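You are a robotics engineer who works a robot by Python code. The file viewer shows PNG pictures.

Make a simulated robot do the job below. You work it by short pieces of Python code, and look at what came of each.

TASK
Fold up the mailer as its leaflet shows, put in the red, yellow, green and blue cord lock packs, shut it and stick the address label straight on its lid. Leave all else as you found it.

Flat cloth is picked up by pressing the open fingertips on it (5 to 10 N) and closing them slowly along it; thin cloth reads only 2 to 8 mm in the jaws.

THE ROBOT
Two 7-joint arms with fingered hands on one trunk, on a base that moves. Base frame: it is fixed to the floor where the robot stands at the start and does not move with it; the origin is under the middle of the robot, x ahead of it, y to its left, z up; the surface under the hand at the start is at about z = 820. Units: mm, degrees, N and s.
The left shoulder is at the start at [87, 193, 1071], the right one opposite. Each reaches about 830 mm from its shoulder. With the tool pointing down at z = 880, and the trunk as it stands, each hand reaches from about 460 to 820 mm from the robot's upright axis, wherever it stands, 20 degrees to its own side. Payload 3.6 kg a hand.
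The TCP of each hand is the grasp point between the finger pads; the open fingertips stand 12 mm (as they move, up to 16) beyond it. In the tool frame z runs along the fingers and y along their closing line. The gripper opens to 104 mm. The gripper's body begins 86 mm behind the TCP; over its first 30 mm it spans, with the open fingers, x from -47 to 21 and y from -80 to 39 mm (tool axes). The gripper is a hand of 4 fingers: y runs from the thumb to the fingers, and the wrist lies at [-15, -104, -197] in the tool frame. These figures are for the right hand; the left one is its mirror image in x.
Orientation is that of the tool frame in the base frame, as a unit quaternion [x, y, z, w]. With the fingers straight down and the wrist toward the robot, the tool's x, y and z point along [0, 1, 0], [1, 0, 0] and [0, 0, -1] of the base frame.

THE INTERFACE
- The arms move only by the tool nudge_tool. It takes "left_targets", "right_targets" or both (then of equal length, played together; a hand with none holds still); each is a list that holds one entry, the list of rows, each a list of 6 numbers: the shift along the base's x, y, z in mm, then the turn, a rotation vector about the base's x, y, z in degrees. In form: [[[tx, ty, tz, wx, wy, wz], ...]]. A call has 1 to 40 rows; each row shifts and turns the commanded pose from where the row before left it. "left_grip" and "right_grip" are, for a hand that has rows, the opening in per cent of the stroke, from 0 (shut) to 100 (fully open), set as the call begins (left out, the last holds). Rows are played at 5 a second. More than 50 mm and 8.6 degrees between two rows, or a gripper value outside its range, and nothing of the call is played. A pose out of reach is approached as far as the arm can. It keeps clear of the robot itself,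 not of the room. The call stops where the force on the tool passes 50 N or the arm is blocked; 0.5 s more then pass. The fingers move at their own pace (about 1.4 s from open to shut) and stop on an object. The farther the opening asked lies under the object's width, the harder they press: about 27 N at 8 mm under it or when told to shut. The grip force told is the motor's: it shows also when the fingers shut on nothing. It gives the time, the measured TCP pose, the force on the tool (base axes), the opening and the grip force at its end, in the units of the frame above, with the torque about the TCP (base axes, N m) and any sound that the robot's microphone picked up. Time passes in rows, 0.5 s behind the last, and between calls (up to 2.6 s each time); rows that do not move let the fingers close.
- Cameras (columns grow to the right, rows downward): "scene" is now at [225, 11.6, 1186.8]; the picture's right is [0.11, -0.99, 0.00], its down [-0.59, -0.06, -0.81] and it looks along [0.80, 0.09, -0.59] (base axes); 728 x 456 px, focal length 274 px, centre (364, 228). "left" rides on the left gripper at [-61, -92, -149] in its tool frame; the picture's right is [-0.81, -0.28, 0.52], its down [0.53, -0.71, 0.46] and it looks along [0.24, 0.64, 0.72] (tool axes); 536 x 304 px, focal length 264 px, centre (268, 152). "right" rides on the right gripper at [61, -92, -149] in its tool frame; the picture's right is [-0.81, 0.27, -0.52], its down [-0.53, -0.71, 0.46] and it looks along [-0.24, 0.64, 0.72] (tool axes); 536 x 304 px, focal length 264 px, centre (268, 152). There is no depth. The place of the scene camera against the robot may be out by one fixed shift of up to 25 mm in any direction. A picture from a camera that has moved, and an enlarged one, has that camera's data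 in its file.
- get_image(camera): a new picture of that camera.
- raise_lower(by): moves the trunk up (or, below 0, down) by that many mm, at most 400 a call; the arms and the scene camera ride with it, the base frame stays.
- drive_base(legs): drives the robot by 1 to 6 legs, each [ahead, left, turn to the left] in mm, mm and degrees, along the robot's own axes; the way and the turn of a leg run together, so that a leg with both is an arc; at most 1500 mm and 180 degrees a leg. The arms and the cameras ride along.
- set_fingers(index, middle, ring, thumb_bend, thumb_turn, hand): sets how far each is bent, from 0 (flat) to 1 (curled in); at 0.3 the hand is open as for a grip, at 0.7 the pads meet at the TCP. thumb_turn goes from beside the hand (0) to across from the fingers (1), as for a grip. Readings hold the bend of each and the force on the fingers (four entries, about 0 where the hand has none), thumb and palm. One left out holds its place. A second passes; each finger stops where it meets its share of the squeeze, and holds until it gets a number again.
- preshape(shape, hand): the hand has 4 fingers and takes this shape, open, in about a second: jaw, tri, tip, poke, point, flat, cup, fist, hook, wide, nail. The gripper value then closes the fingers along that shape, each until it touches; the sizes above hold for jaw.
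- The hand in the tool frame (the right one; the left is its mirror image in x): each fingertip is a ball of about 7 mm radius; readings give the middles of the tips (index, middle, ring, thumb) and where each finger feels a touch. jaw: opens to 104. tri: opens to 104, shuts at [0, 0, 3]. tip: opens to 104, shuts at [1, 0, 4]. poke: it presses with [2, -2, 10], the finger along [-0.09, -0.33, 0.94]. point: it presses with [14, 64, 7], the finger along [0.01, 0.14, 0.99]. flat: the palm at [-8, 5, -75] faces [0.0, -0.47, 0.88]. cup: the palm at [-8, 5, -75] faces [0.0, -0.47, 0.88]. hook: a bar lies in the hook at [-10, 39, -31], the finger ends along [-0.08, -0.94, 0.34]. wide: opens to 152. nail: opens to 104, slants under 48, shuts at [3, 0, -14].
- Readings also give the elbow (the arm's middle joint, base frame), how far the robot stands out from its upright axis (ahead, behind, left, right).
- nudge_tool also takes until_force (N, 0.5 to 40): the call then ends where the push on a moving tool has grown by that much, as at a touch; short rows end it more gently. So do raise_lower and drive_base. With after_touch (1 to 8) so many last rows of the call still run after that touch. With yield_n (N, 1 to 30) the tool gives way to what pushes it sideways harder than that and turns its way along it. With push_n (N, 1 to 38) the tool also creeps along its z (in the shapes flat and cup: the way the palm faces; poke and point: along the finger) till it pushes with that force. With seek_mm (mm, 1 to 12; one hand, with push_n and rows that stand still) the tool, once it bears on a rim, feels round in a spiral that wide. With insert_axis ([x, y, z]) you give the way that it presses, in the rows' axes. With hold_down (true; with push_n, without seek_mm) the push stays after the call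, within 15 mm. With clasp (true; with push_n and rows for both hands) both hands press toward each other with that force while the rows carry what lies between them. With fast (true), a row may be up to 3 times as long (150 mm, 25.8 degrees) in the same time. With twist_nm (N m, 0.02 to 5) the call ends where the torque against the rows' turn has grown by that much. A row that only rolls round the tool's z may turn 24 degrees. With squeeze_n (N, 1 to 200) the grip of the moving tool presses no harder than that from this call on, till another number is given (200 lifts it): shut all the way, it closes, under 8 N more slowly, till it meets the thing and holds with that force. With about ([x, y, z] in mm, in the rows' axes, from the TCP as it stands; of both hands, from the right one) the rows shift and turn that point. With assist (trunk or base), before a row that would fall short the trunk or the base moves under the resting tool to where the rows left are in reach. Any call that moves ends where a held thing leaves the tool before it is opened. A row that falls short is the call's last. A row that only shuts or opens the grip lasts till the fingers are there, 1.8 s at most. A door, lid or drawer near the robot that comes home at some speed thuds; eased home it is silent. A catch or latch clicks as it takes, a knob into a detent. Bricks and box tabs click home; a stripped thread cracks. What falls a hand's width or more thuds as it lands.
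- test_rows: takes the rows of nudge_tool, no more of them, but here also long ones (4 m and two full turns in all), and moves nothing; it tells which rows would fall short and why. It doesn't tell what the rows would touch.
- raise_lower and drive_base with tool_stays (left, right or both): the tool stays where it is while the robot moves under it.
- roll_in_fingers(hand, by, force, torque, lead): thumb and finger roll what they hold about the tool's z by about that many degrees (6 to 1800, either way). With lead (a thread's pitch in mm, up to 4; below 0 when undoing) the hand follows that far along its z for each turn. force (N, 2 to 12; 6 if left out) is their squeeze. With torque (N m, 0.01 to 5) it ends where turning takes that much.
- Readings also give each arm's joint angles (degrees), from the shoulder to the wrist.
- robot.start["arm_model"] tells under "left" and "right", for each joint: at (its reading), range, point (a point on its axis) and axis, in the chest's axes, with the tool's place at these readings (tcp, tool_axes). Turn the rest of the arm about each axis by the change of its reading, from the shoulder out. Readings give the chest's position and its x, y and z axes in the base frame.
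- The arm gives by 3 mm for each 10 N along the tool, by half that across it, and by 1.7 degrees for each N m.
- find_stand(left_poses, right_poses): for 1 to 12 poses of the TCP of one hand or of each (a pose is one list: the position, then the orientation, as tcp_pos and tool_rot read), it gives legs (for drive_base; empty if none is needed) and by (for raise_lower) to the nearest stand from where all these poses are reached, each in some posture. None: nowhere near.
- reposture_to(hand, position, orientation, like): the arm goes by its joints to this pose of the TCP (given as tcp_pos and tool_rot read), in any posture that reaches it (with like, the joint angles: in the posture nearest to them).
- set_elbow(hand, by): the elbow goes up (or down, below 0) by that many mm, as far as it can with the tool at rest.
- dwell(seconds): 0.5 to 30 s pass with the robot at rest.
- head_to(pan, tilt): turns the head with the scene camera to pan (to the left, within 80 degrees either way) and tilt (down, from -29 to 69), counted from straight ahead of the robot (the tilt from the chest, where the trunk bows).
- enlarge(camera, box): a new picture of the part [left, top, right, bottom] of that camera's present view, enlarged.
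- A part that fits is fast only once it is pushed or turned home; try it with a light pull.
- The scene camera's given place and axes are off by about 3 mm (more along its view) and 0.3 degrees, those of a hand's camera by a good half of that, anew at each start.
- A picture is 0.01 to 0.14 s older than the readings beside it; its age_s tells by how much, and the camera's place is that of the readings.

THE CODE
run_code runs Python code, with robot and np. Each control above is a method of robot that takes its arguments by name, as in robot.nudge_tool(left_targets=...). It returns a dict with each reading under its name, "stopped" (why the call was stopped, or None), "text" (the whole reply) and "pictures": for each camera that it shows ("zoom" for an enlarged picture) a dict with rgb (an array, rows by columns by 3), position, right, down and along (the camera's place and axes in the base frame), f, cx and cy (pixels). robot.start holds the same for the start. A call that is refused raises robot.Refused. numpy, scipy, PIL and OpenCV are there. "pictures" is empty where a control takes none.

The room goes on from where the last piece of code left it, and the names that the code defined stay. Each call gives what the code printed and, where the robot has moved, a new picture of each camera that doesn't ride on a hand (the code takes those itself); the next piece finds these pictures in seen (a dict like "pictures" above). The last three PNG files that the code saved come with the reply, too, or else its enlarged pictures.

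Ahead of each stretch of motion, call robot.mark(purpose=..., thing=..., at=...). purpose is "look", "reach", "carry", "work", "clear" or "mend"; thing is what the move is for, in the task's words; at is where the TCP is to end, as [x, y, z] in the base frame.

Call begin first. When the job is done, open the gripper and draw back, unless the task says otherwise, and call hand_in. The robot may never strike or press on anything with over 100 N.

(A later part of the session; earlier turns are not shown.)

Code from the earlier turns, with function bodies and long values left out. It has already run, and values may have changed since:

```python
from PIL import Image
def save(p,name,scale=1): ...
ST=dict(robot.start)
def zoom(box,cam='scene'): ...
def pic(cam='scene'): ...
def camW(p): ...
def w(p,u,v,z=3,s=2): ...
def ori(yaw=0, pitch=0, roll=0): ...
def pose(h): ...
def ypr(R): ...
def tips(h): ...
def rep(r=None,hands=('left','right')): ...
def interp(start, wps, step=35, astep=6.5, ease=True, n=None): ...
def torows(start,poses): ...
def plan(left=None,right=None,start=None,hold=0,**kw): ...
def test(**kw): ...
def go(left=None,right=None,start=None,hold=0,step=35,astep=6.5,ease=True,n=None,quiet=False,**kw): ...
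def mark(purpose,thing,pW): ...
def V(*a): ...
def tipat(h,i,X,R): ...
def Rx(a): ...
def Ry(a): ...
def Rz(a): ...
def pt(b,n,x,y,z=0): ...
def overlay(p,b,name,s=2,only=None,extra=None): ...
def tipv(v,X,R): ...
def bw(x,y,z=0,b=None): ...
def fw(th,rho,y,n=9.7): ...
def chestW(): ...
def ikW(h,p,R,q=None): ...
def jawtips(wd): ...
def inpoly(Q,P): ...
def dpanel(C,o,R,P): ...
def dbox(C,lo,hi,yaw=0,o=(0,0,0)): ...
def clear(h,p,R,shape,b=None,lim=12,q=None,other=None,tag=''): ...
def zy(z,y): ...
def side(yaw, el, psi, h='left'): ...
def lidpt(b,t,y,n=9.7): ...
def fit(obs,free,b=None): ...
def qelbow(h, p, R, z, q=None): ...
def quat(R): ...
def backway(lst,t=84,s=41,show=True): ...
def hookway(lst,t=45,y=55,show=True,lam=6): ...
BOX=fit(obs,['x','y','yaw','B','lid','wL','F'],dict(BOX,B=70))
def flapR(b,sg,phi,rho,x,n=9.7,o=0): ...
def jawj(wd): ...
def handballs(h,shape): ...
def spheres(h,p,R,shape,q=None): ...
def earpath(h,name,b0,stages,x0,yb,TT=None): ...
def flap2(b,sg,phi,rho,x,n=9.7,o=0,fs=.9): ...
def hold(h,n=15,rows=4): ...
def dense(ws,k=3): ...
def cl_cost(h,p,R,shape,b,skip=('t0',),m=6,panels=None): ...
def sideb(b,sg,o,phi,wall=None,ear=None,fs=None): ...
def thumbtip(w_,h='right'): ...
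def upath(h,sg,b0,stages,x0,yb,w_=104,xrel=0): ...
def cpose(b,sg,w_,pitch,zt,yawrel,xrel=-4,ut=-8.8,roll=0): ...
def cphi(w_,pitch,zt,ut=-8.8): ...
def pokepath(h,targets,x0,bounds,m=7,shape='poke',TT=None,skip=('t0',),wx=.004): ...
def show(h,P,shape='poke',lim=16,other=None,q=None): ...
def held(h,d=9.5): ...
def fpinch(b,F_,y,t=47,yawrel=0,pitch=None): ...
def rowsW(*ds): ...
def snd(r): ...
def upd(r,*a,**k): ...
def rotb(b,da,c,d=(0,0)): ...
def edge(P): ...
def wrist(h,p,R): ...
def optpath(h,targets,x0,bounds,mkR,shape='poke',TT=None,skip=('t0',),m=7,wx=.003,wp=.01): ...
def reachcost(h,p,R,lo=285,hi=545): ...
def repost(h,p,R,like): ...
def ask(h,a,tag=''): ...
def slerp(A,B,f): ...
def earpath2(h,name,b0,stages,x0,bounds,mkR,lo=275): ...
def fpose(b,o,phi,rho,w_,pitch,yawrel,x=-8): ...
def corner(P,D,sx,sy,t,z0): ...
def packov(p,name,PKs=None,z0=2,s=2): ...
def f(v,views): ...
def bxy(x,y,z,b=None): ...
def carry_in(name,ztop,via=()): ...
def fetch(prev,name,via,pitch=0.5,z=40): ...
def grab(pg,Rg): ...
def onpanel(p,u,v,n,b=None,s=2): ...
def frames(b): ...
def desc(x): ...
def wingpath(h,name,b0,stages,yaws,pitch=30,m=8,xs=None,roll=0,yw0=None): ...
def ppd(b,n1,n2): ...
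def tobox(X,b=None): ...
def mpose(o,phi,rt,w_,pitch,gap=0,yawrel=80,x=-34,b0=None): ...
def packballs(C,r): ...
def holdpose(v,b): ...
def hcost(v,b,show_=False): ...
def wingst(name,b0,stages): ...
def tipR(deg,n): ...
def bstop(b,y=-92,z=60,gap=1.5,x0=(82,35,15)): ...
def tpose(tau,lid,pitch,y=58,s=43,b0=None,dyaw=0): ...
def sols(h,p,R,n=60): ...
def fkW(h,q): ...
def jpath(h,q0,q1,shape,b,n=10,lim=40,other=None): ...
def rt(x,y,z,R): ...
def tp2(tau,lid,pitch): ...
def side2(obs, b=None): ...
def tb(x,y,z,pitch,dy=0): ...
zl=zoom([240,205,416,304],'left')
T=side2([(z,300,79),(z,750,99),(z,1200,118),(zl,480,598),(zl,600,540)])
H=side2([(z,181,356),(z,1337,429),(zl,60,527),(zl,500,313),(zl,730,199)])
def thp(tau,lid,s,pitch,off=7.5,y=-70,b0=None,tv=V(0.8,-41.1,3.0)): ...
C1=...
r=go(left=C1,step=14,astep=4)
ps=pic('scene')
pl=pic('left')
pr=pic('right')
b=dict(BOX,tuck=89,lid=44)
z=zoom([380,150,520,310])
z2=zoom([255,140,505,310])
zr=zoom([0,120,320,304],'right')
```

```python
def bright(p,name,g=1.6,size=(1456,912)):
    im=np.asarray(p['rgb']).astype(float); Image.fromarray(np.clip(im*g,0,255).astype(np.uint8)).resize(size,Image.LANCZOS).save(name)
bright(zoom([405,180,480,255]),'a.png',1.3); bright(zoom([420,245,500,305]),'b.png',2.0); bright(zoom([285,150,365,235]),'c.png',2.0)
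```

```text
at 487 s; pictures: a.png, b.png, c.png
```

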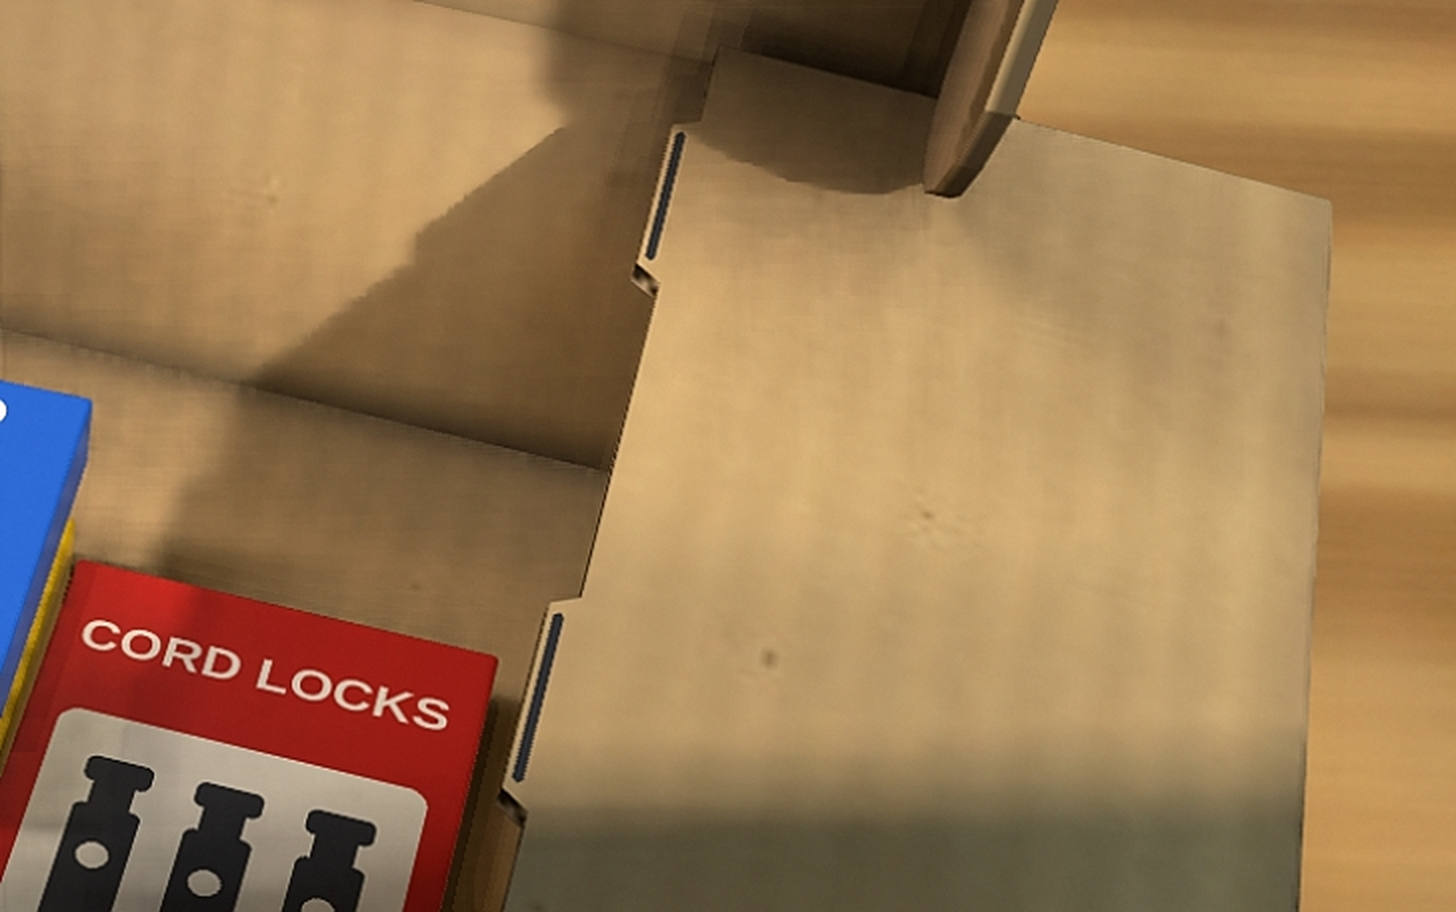

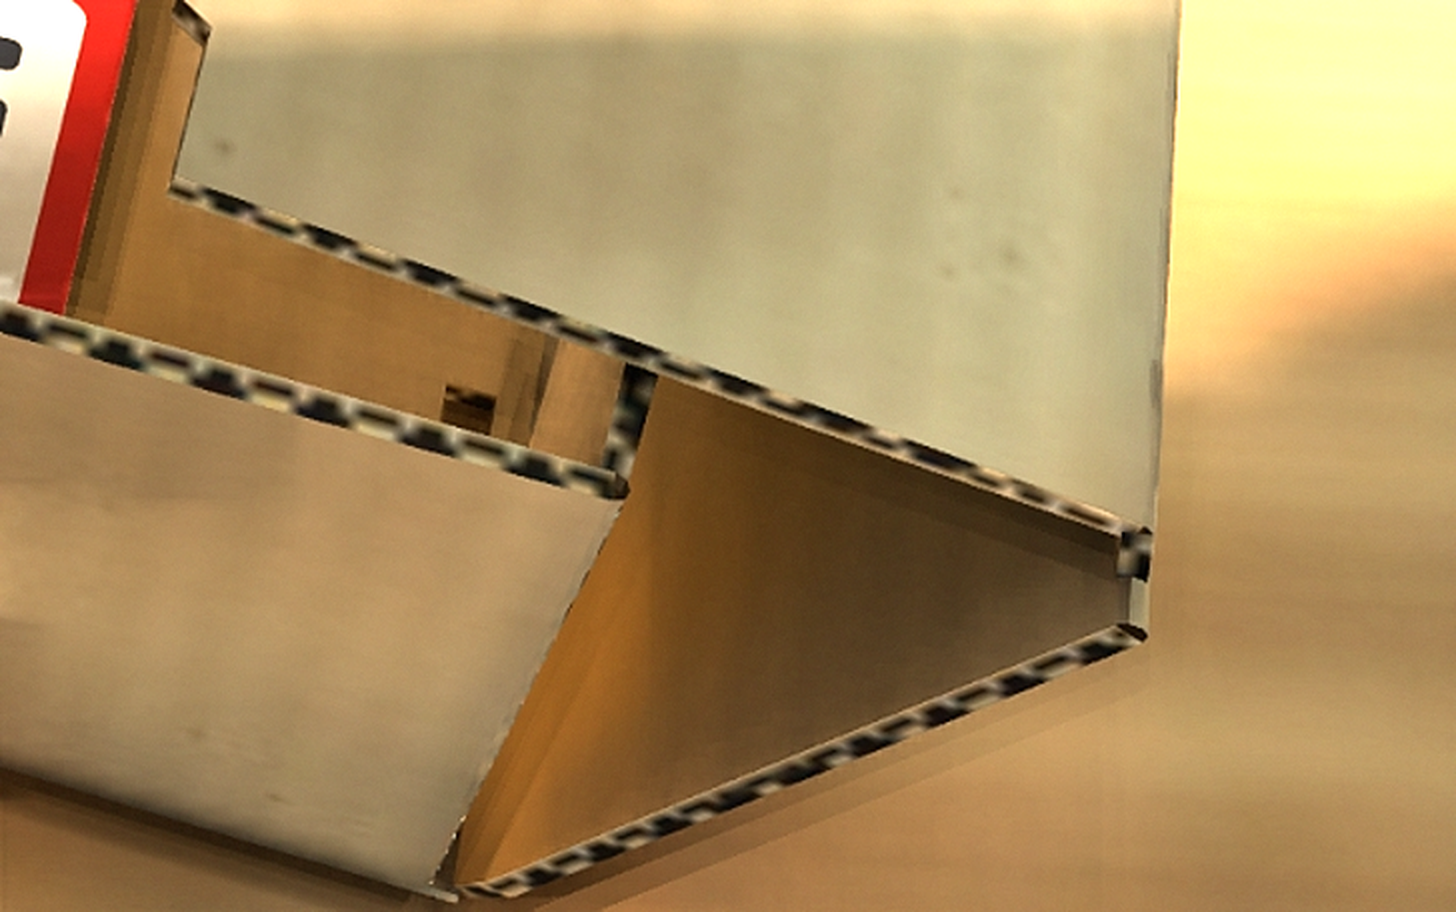

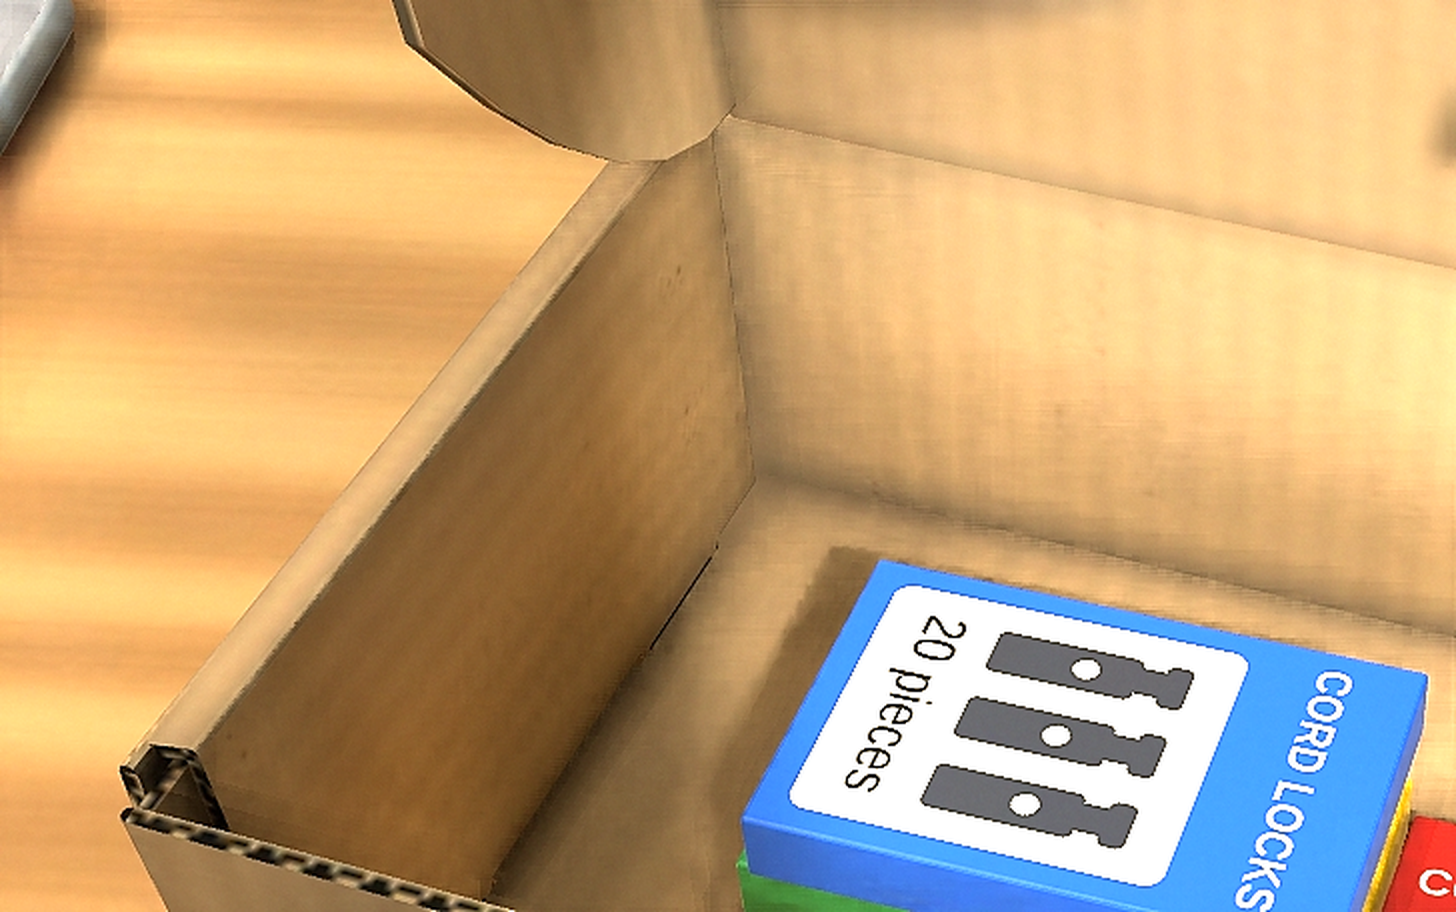

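```python
zt=zoom([280,30,500,168]); save(zt,'zt.png',2)
obs=[(z2,203,616,'base',-76.3,121.2),(z2,1062,878,'base',-76.3,-121.2),(z2,134,461,'F',-75.2,118.6),(z2,542,573,'F',-75.2,11),(z2,634,601,'F',-75.2,-11),(z2,1120,735,'F',-75.2,-118.6),
(z2,1302,786,'oR',-77.4,-75.8),(z2,1300,752,'iR',-73.3,0),(z2,963,628,'iR',-70.7,-73.8),(z2,1062,237,'iR',70.7,-73.8,-1.3),(z2,1327,303,'iR',73.3,0,-1.3),(z2,433,112,'B',75.2,112),(z2,444,293,'base',75,114,1.3),(z2,275,75,'wL',66,65.5),
(pl,578,224,'lid',150,-110.6),(pl,659,447,'wR',119,-65.5),(pl,738,516,'wR',66,-65.5),(pl,848,398,'iR',73.3,0,-1.3),(pr,297,408,'lid',0,-110.6),(pr,226,570,'iR',73.3,0),(pr,250,574,'oR',77.4,-75.8),(pr,415,335,'base',76.3,121.2)]
b=fit(obs,['x','y','yaw','F','B','lid','oR','sR','iR','wR','wL'],dict(BOX,x=-70,y=122,yaw=-18,B=90,lid=18,oR=45,sR=55,iR=60,z=1.35)); BM=b
overlay(z2,b,'z2.png'); overlay(pl,b,'l.png',only=['lid','wR','tuck','iR']); 
print([round(edge(pt(b,'base',-76.3,y)),1) for y in(121,-121)])
```

```text
{'x': -66.0, 'y': 136.7, 'yaw': -19.8, 'F': 84.2, 'B': 91.6, 'lid': 6.1, 'oR': 60.9, 'sR': 48.9, 'iR': 64.9, 'wR': 94.5, 'wL': 87.6} res mm [0.9, 1.8, 0.7, 0.3, 0.6, 0.7, 1.1, 0.8, 0.2, 1.4, 0.8, 2.2, 1.4, 1.0, 3.6, 1.1, 1.0, 2.3, 2.5, 4.5, 1.8, 1.2]
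[np.float64(73.0), np.float64(8.6)]
at 487 s; pictures: zt.png, z2.png, l.png
```

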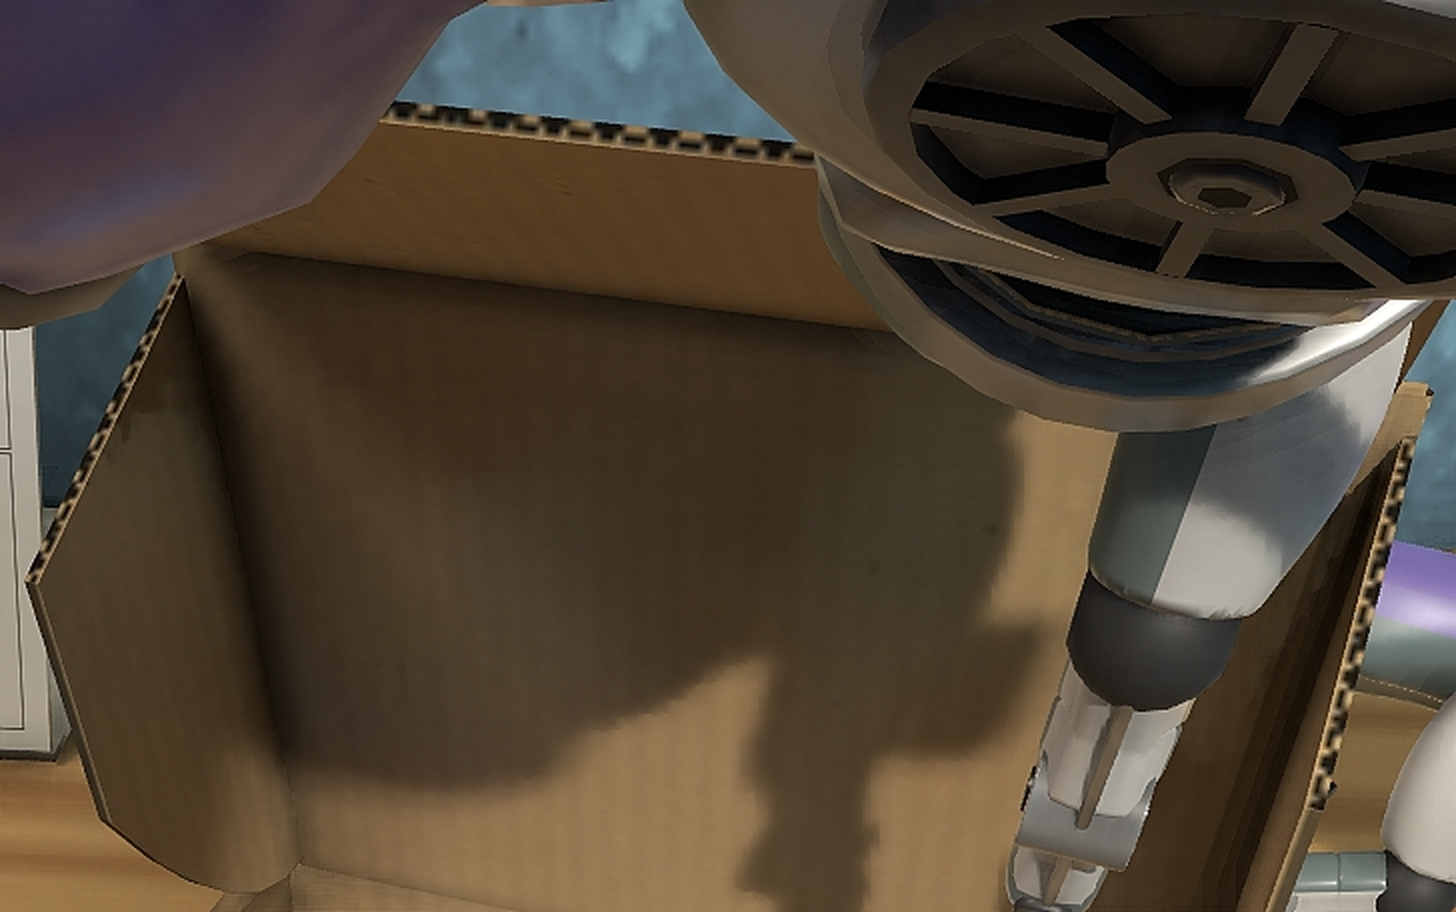

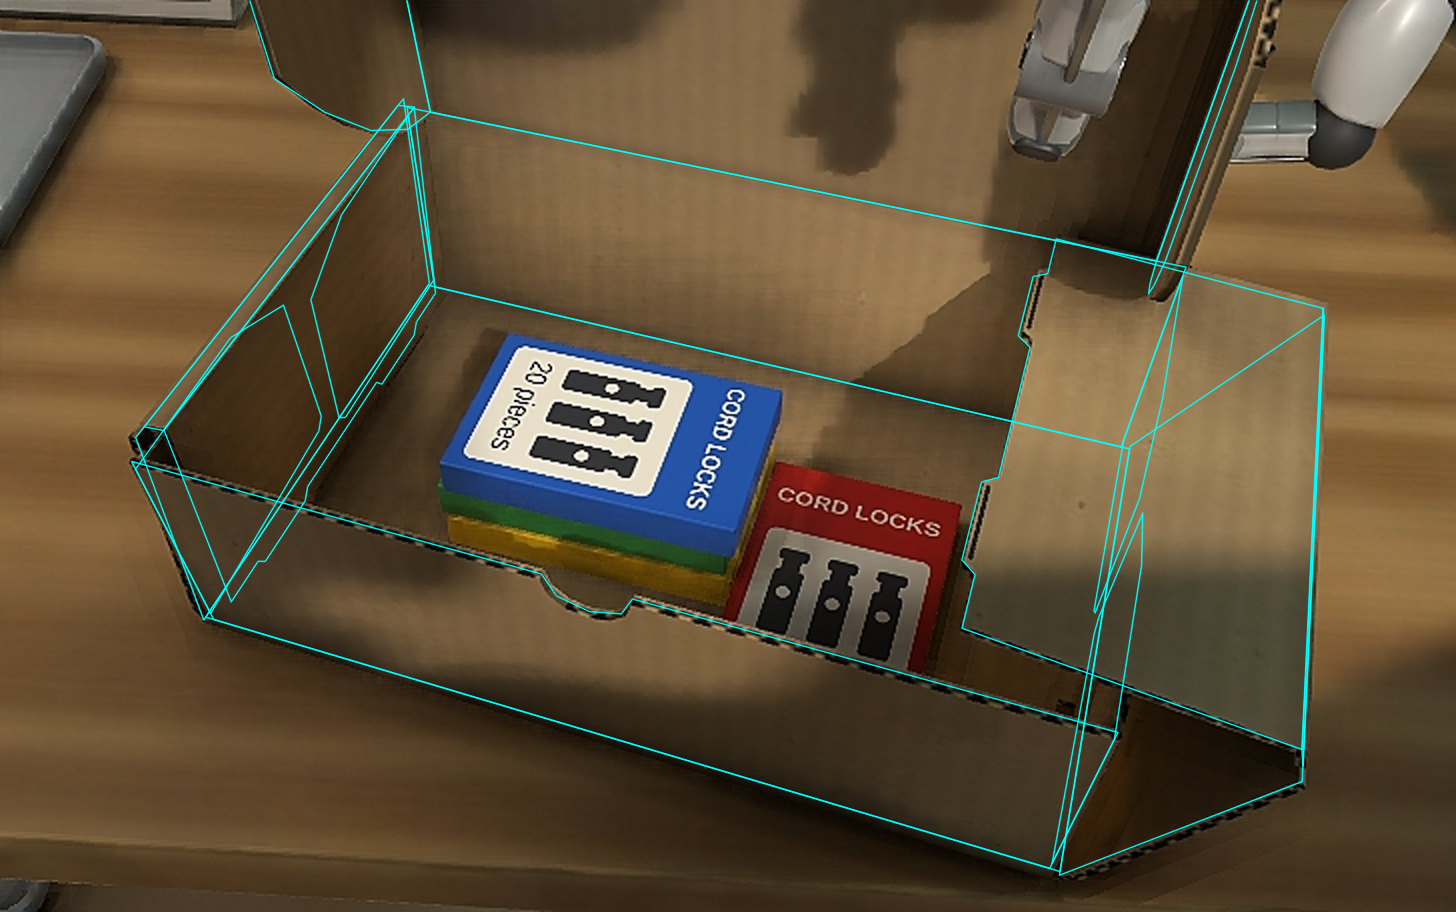

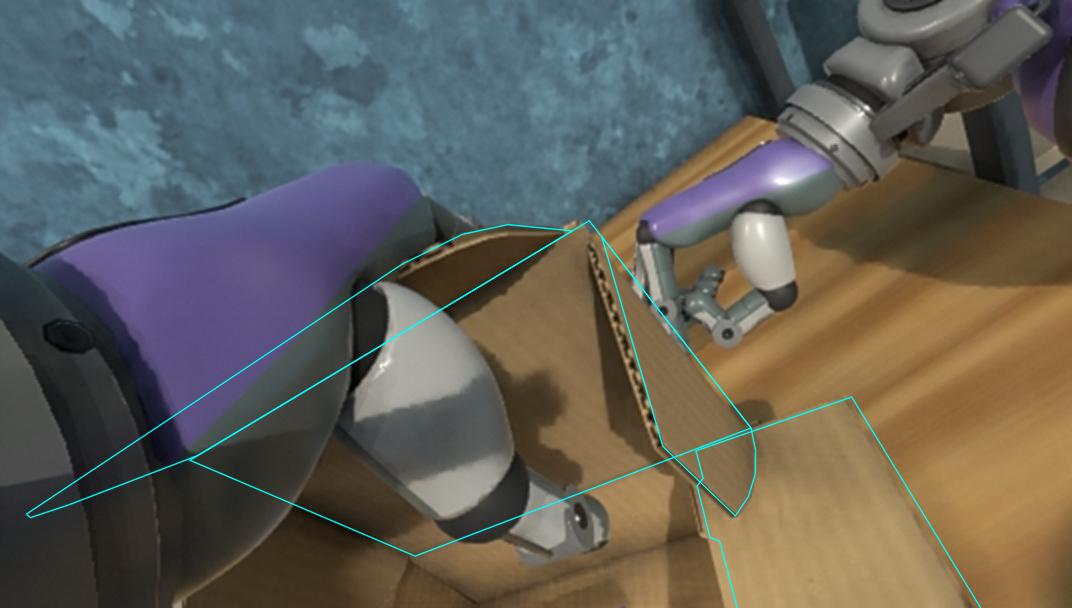

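```python
za=zoom([262,210,292,234]); bright(za,'a.png',1.8)
zb=zoom([305,185,340,215]); bright(zb,'b.png',2.2)
bb=dict(BM,sL=90,iL=90,oL=90); 
def ov(p,b,name,g=1.8,only=None,extra=None):
    q=dict(p); q['rgb']=np.clip(np.asarray(p['rgb']).astype(float)*g,0,255); overlay(q,b,name,only=only,extra=extra)
ov(za,bb,'c.png',only=['oL','sL','iL','F','eFL'])
print(tobox(camW(za)['position'],BM),za['f'],zb['f'])
```

```text
[-272.6  -78.   340.8] 4377.4 4158.5
at 487 s; pictures: a.png, b.png, c.png
```

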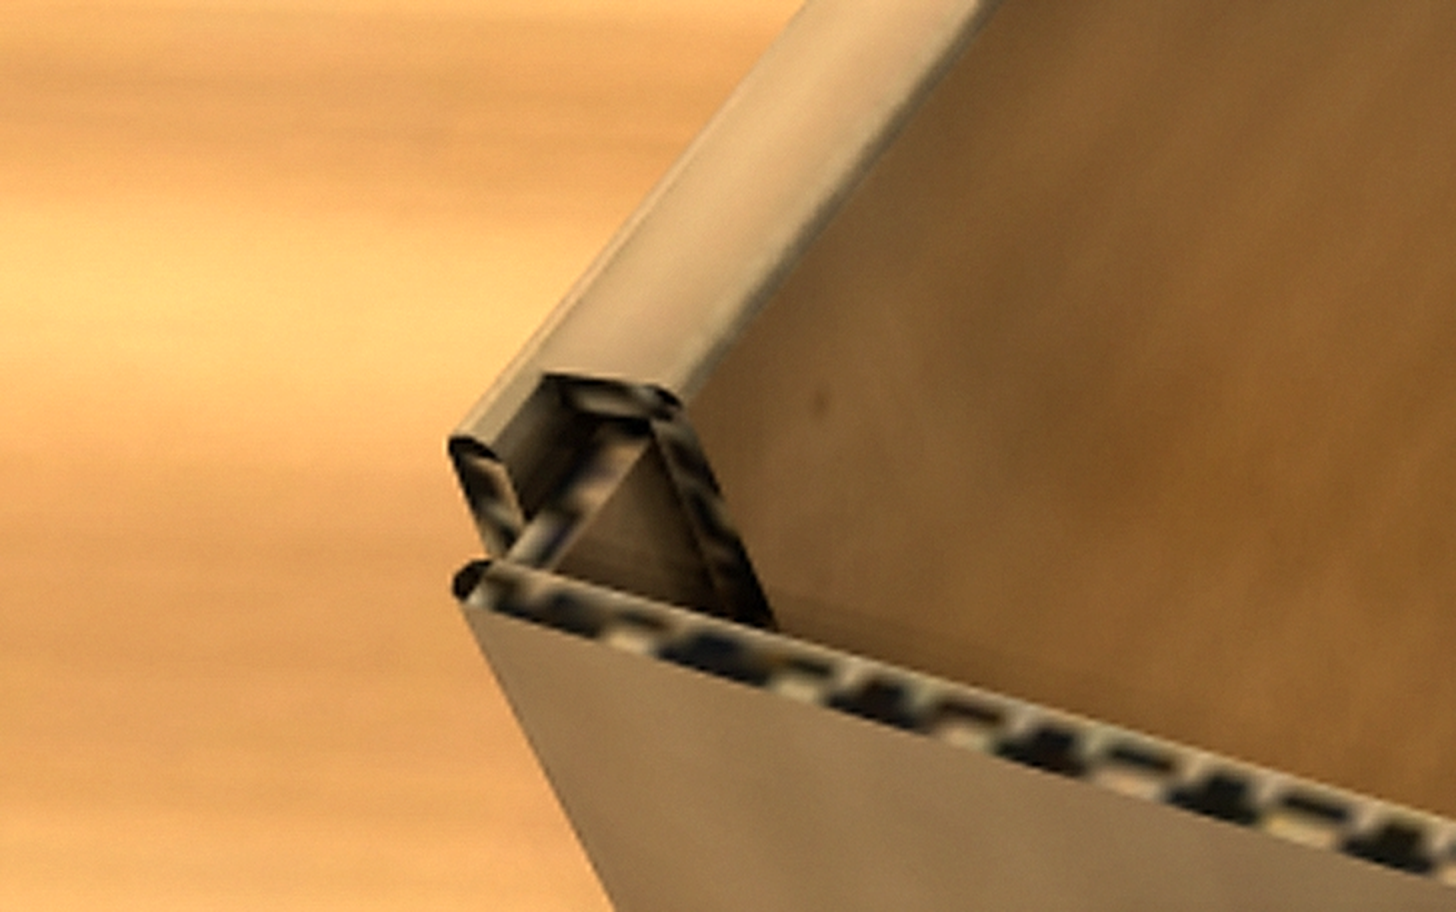

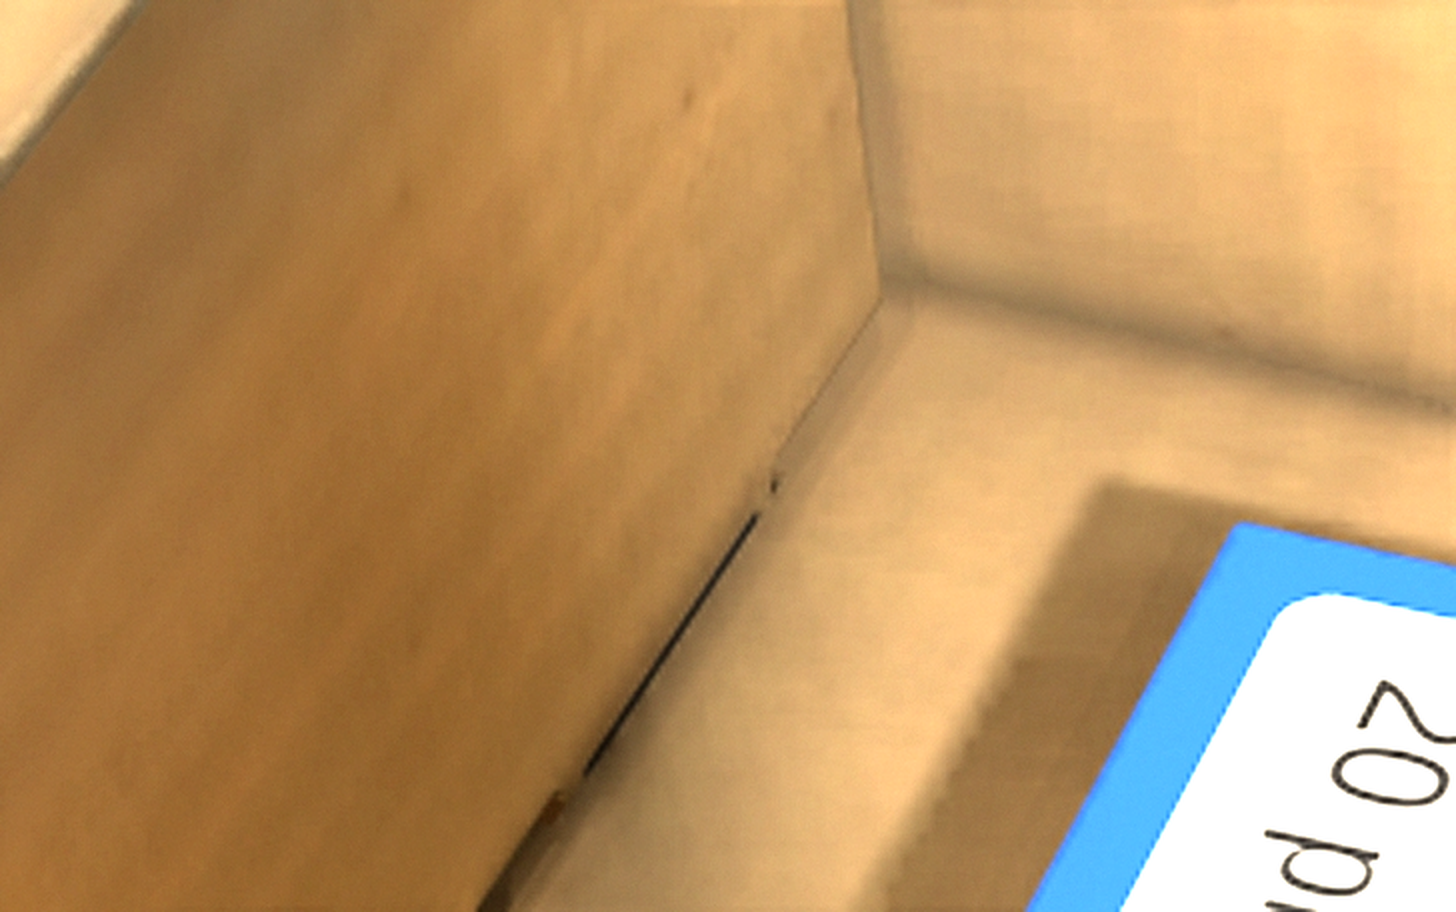

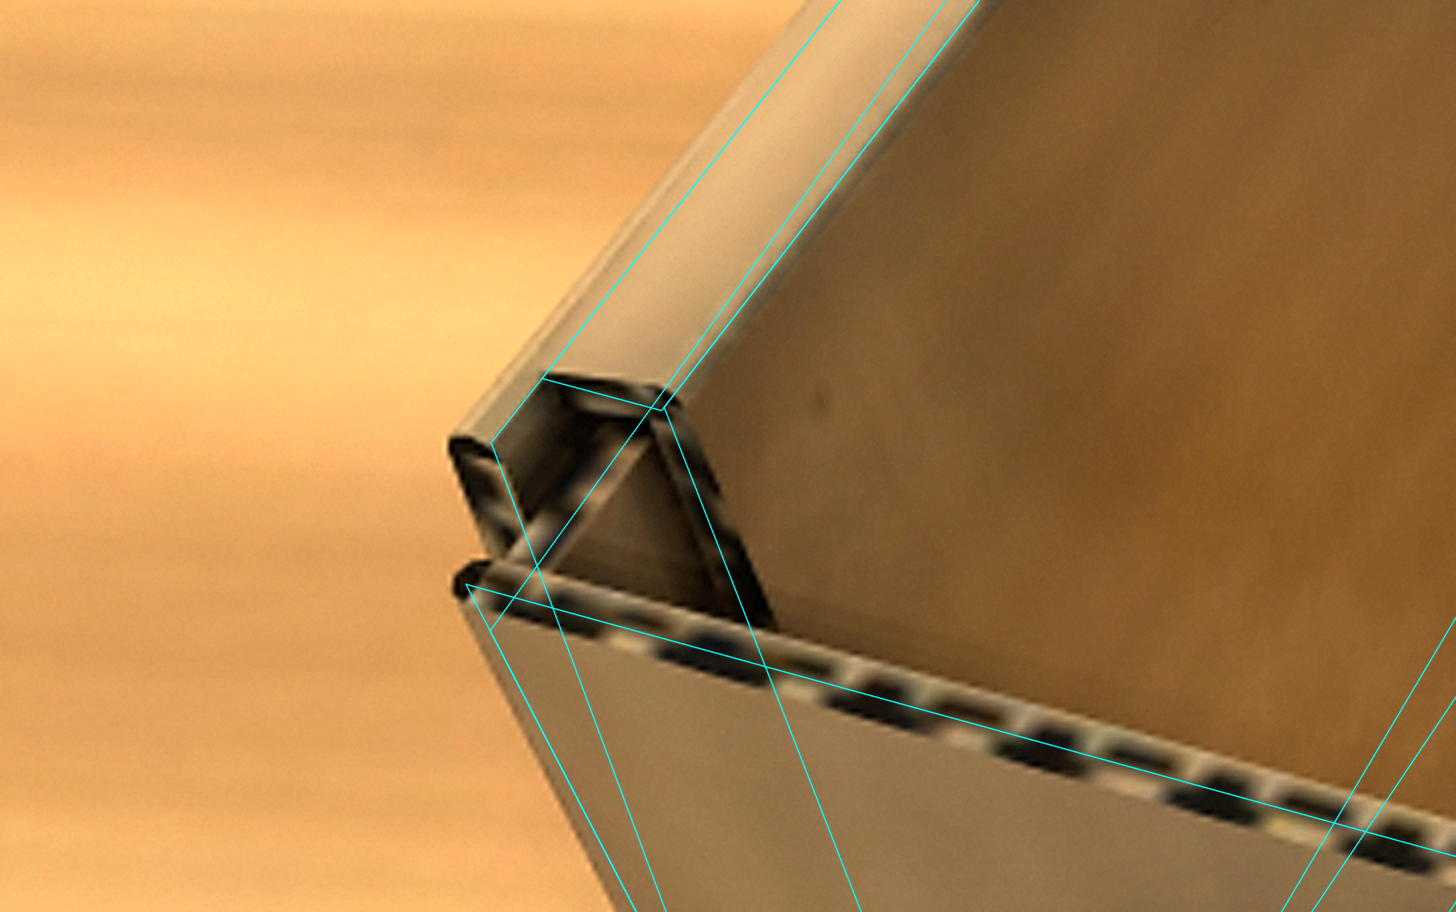

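```python
BOX.update(BM); BOX.update(tuck=50,sL=79,iL=101)
print('red',[np.round(tobox(w(z2,u,v,14.2)),1).tolist() for u,v in((775,463),(962,503),(925,660))],'blue',[np.round(tobox(w(z2,u,v,37)),1).tolist() for u,v in((508,334),(782,390),(737,532),(440,462))])
p0,R0=pose('left'); print(tobox(p0),[np.round(tobox(t)) for t in tips('left')])
clear('left',p0,R0,66,BOX,lim=15)
BR=dict(BOX,B=85,lid=-1,tuck=47)
HL=tb(0,36,37+9.5,16,-62)
LA=[tb(52,-66,200,20,5),tb(66,-62,232,30,2),tb(62,-50,278,44,-3),tb(10,-10,275,44,-20),tb(-28,30,200,30,-42),tb(-10,38,105,18,-58),(HL[0]+V(0,0,14),HL[1])]
q=None; PP=interp(pose('left'),LA,n=20)
for i,(p,R) in enumerate(PP): q=clear('left',p,R,100 if i<11 else 30,BR,lim=16,q=q,tag=str(np.round(tobox(p))))
test(left=LA,step=30,astep=7)
```

```text
red [[22.5, -19.1, 14.2], [25.0, -75.4, 14.2], [-33.6, -76.4, 14.2]] blue [[26.9, 67.9, 37.0], [30.6, -17.4, 37.0], [-25.6, -20.3, 37.0], [-28.2, 65.7, 37.0]]
[ 28.2 -66.8 184.2] [array([ 68., -67., 194.]), array([ 65., -50., 194.]), array([ 63., -33., 198.]), array([-10., -73., 167.])]
 l p [-62, 64, 184] q [145, 13, -91, 117, 53, -89, 96]  t2/lid:-6 f1/lid:-4 f2/lid:-4 f2/tuck:-4 t1/lid:-3 f1/tuck:-2 f0/lid:-1 palm/tuck:-1 t0/lid:0 f0/tuck:1 t2/tuck:10 th/tuck:12 t1/tuck:15
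[ 41. -66. 192.] l p [-50, 61, 192] q [145, 13, -90, 115, 53, -86, 93]  f2/tuck:-8 f0/tuck:-8 t0/lid:-6 f1/tuck:-6 t1/lid:-4 t2/lid:0 f0/lid:1 t2/tuck:2 t0/tuck:2 palm/tuck:2 f1/lid:3 t1/tuck:3 f2/lid:6
[ 56. -65. 209.] l p [-35, 57, 209] q [145, 15, -90, 114, 51, -83, 90]  t2/tuck:1 t1/lid:2 t2/lid:2 t1/tuck:2 t0/lid:3 t0/tuck:3 f1/tuck:4 f2/tuck:4 f0/tuck:5 palm/tuck:6 f1/lid:13 f0/lid:13
[ 63. -63. 226.] l p [-28, 56, 226] q [146, 16, -91, 115, 46, -81, 90]  
[ 65. -59. 243.] l p [-25, 59, 243] q [147, 18, -91, 118, 41, -80, 91]  
[ 64. -55. 260.] l p [-25, 64, 260] q [147, 21, -91, 121, 36, -78, 92]  
[ 62. -50. 277.] l p [-25, 68, 277] q [147, 23, -91, 123, 30, -77, 93]  
[ 46. -38. 277.] l p [-35, 85, 277] q [146, 30, -91, 128, 30, -70, 90]  
[ 30. -25. 276.] l p [-47, 103, 276] q [146, 37, -90, 132, 30, -62, 87]  
[ 13. -12. 275.] l p [-58, 121, 275] q [146, 44, -90, 134, 32, -52, 83]  
[  3.  -3. 262.] l p [-64, 133, 262] q [146, 49, -92, 134, 37, -44, 77]  t1/tuck:11 t2/tuck:14 t0/tuck:14
[ -5.   5. 246.] l p [-69, 143, 246] q [148, 52, -96, 133, 43, -35, 69]  t2/tuck:0 t1/tuck:4 t0/tuck:12
[-13.  14. 230.] l p [-73, 154, 230] q [151, 54, -101, 132, 53, -28, 59]  
[-21.  22. 214.] l p [-78, 165, 214] q [157, 55, -110, 130, 67, -20, 44]  
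[-28.  30. 198.] l p [-82, 174, 198] q [163, 54, -120, 127, 93, -13, 17]  
[-23.  32. 172.] l p [-76, 175, 172] q [155, 54, -115, 123, 109, -17, -5]  
[-18.  35. 146.] l p [-71, 175, 146] q [147, 53, -110, 119, 116, -23, -18]  
[-13.  37. 119.] l p [-66, 176, 119] q [141, 50, -107, 114, 121, -28, -28]  
[-7. 37. 92.] l p [-60, 174, 92] q [137, 48, -105, 110, 124, -32, -35]  
[-2. 36. 71.] l p [-56, 172, 71] q [133, 46, -105, 107, 124, -33, -39]  
[ 0. 36. 60.] l p [-54, 171, 60] q [132, 45, -104, 106, 125, -33, -41]  
every row is in reach
left fingertips at the last pose, as now bent (base frame): [[390.0, -453.0, 888.0], [407.0, -453.0, 888.0], [424.0, -454.0, 892.0], [396.0, -374.0, 867.0]]
at 487 s; pictures: scene
```

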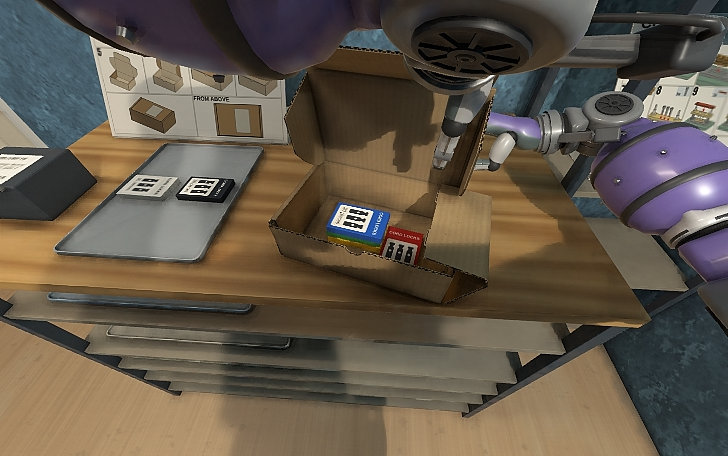

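```python
LA1=[tb(44,-66,192,20,5),tb(58,-65,208,23,4),tb(67,-62,234,30,2),tb(62,-50,280,44,-3)]
def spinepose(sg,x,zt,pitch=10,yaw=88,yy=116.5,b=None):
    b=b or BOX; R=ori(b['yaw']-sg*yaw,pitch,0); return tipv(V(sg*11,7,4),bxy(x,sg*yy,zt,b),R)
SL=spinepose(1,-20,79.6+7+16)
LA2=[tb(0,-5,280,42,-22),tb(-40,60,235,30,-50),tb(-40,108,160,16,-76),SL]
q=None
for i,(p,R) in enumerate(interp(LA1[-1],LA2+[spinepose(1,-20,86.6)],n=16)): q=clear('left',p,R,max(0,100-15*i),BR,lim=22,q=q,tag=str(np.round(tobox(p))))
test(left=LA1+LA2,step=30,astep=7)
```

```text
[ 51. -42. 280.] l p [-32, 80, 280] q [147, 28, -90, 126, 31, -72, 91]  
[ 30. -27. 280.] l p [-47, 101, 280] q [147, 36, -90, 131, 33, -63, 87]  
[  9. -12. 280.] l p [-61, 123, 280] q [147, 44, -89, 134, 37, -52, 81]  t1/tuck:21
[ -5.   3. 274.] l p [-70, 141, 274] q [148, 51, -91, 134, 44, -41, 72]  
[-14.  17. 265.] l p [-73, 157, 265] q [152, 55, -97, 131, 57, -30, 58]  
[-22.  31. 255.] l p [-76, 173, 255] q [158, 58, -106, 128, 79, -21, 34]  
[-31.  45. 245.] l p [-80, 189, 245] q [156, 60, -105, 125, 109, -22, 0]  
[-39.  59. 236.] l p [-83, 205, 236] q [149, 62, -97, 120, 125, -31, -20]  
[-40.  70. 220.] l p [-80, 216, 220] q [144, 61, -94, 116, 132, -38, -32]  
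[-40.  80. 203.] l p [-76, 226, 203] q [140, 59, -92, 111, 136, -45, -41]  
[-40.  91. 186.] l p [-73, 236, 186] q [138, 57, -91, 105, 139, -53, -49]  
[-40. 102. 170.] l p [-69, 246, 170] q [136, 55, -91, 100, 140, -60, -55]  
[-38. 111. 149.] l p [-64, 254, 149] q [134, 52, -92, 96, 140, -66, -61]  
[-34. 119. 123.] l p [-58, 260, 123] q [132, 48, -93, 91, 139, -70, -68]  palm/wL:20
[-31. 124. 102.] l p [-54, 264, 102] q [131, 46, -93, 88, 138, -73, -72]  t1/sL:12 t0/sL:12 t3/sL:13 t3/oL:14 t1/iL:14 t0/iL:14 palm/wL:14 t1/oL:16 t0/oL:16 t2/sL:16 t0/eFL:17 t3/eFL:17 t3/iL:17 t2/iL:18 t2/oL:19 f2/wL:20 t1/eFL:21
[-31. 124.  89.] l p [-54, 264, 89] q [129, 46, -94, 88, 138, -72, -73]  t1/sL:-1 t0/sL:-1 t1/iL:2 t0/iL:2 t3/oL:3 t2/sL:3 t3/sL:3 t1/oL:4 t0/oL:4 t0/eFL:5 t2/iL:6 t3/eFL:7 t2/oL:7 t3/iL:9 t1/eFL:10 palm/wL:13 f1/sL:17 f0/sL:17 f1/iL:19 f0/iL:19 f2/wL:19 t2/eFL:20 f2/sL:20 f2/iL:22
every row is in reach
left fingertips at the last pose, as now bent (base frame): [[387.0, -354.0, 929.0], [403.0, -362.0, 929.0], [417.0, -371.0, 933.0], [429.0, -285.0, 916.0]]
at 487 s; pictures: scene
```

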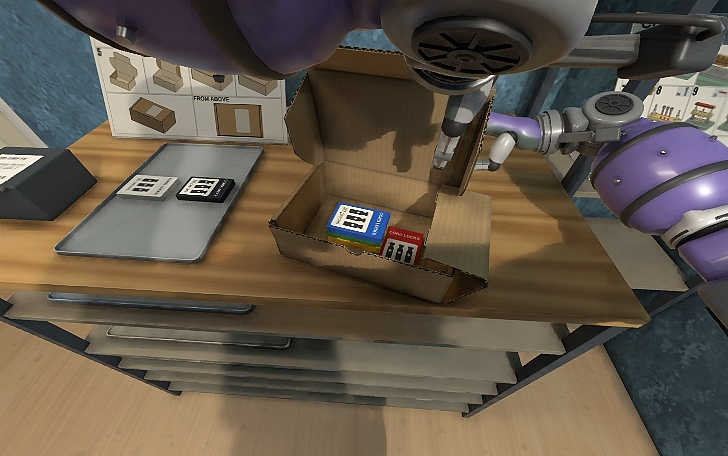

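```python
mark('mend','mailer lid',LA1[-1][0])
r=go(left=LA1,step=12,astep=5,left_grip=96)
ps=pic('scene'); pl=pic('left'); pr=pic('right'); overlay(pl,BR,'l.png'); overlay(pr,BR,'r.png'); overlay(ps,BR,'s.png')
```

```text
t 489.9 stopped: None {"left joints allow a turn about the tool's z of": [60.0, -90.0]}
  left p [-25.9  67.7 281.3] ypr [-22.6  43.9  -0.2] F [ 0.3 -0.1  0.5] w 99.9 ff [0.0, 0.1, 0.0, 0.0, 0.0, 0.0] q [147, 23, -91, 124, 30, -77, 93]
     tips [[12.3, 46.6, 318.8], [18.9, 61.4, 318.0], [22.2, 76.6, 321.2], [-63.5, 83.4, 239.6]]
at 490 s; pictures: scene, l.png, r.png, s.png
```

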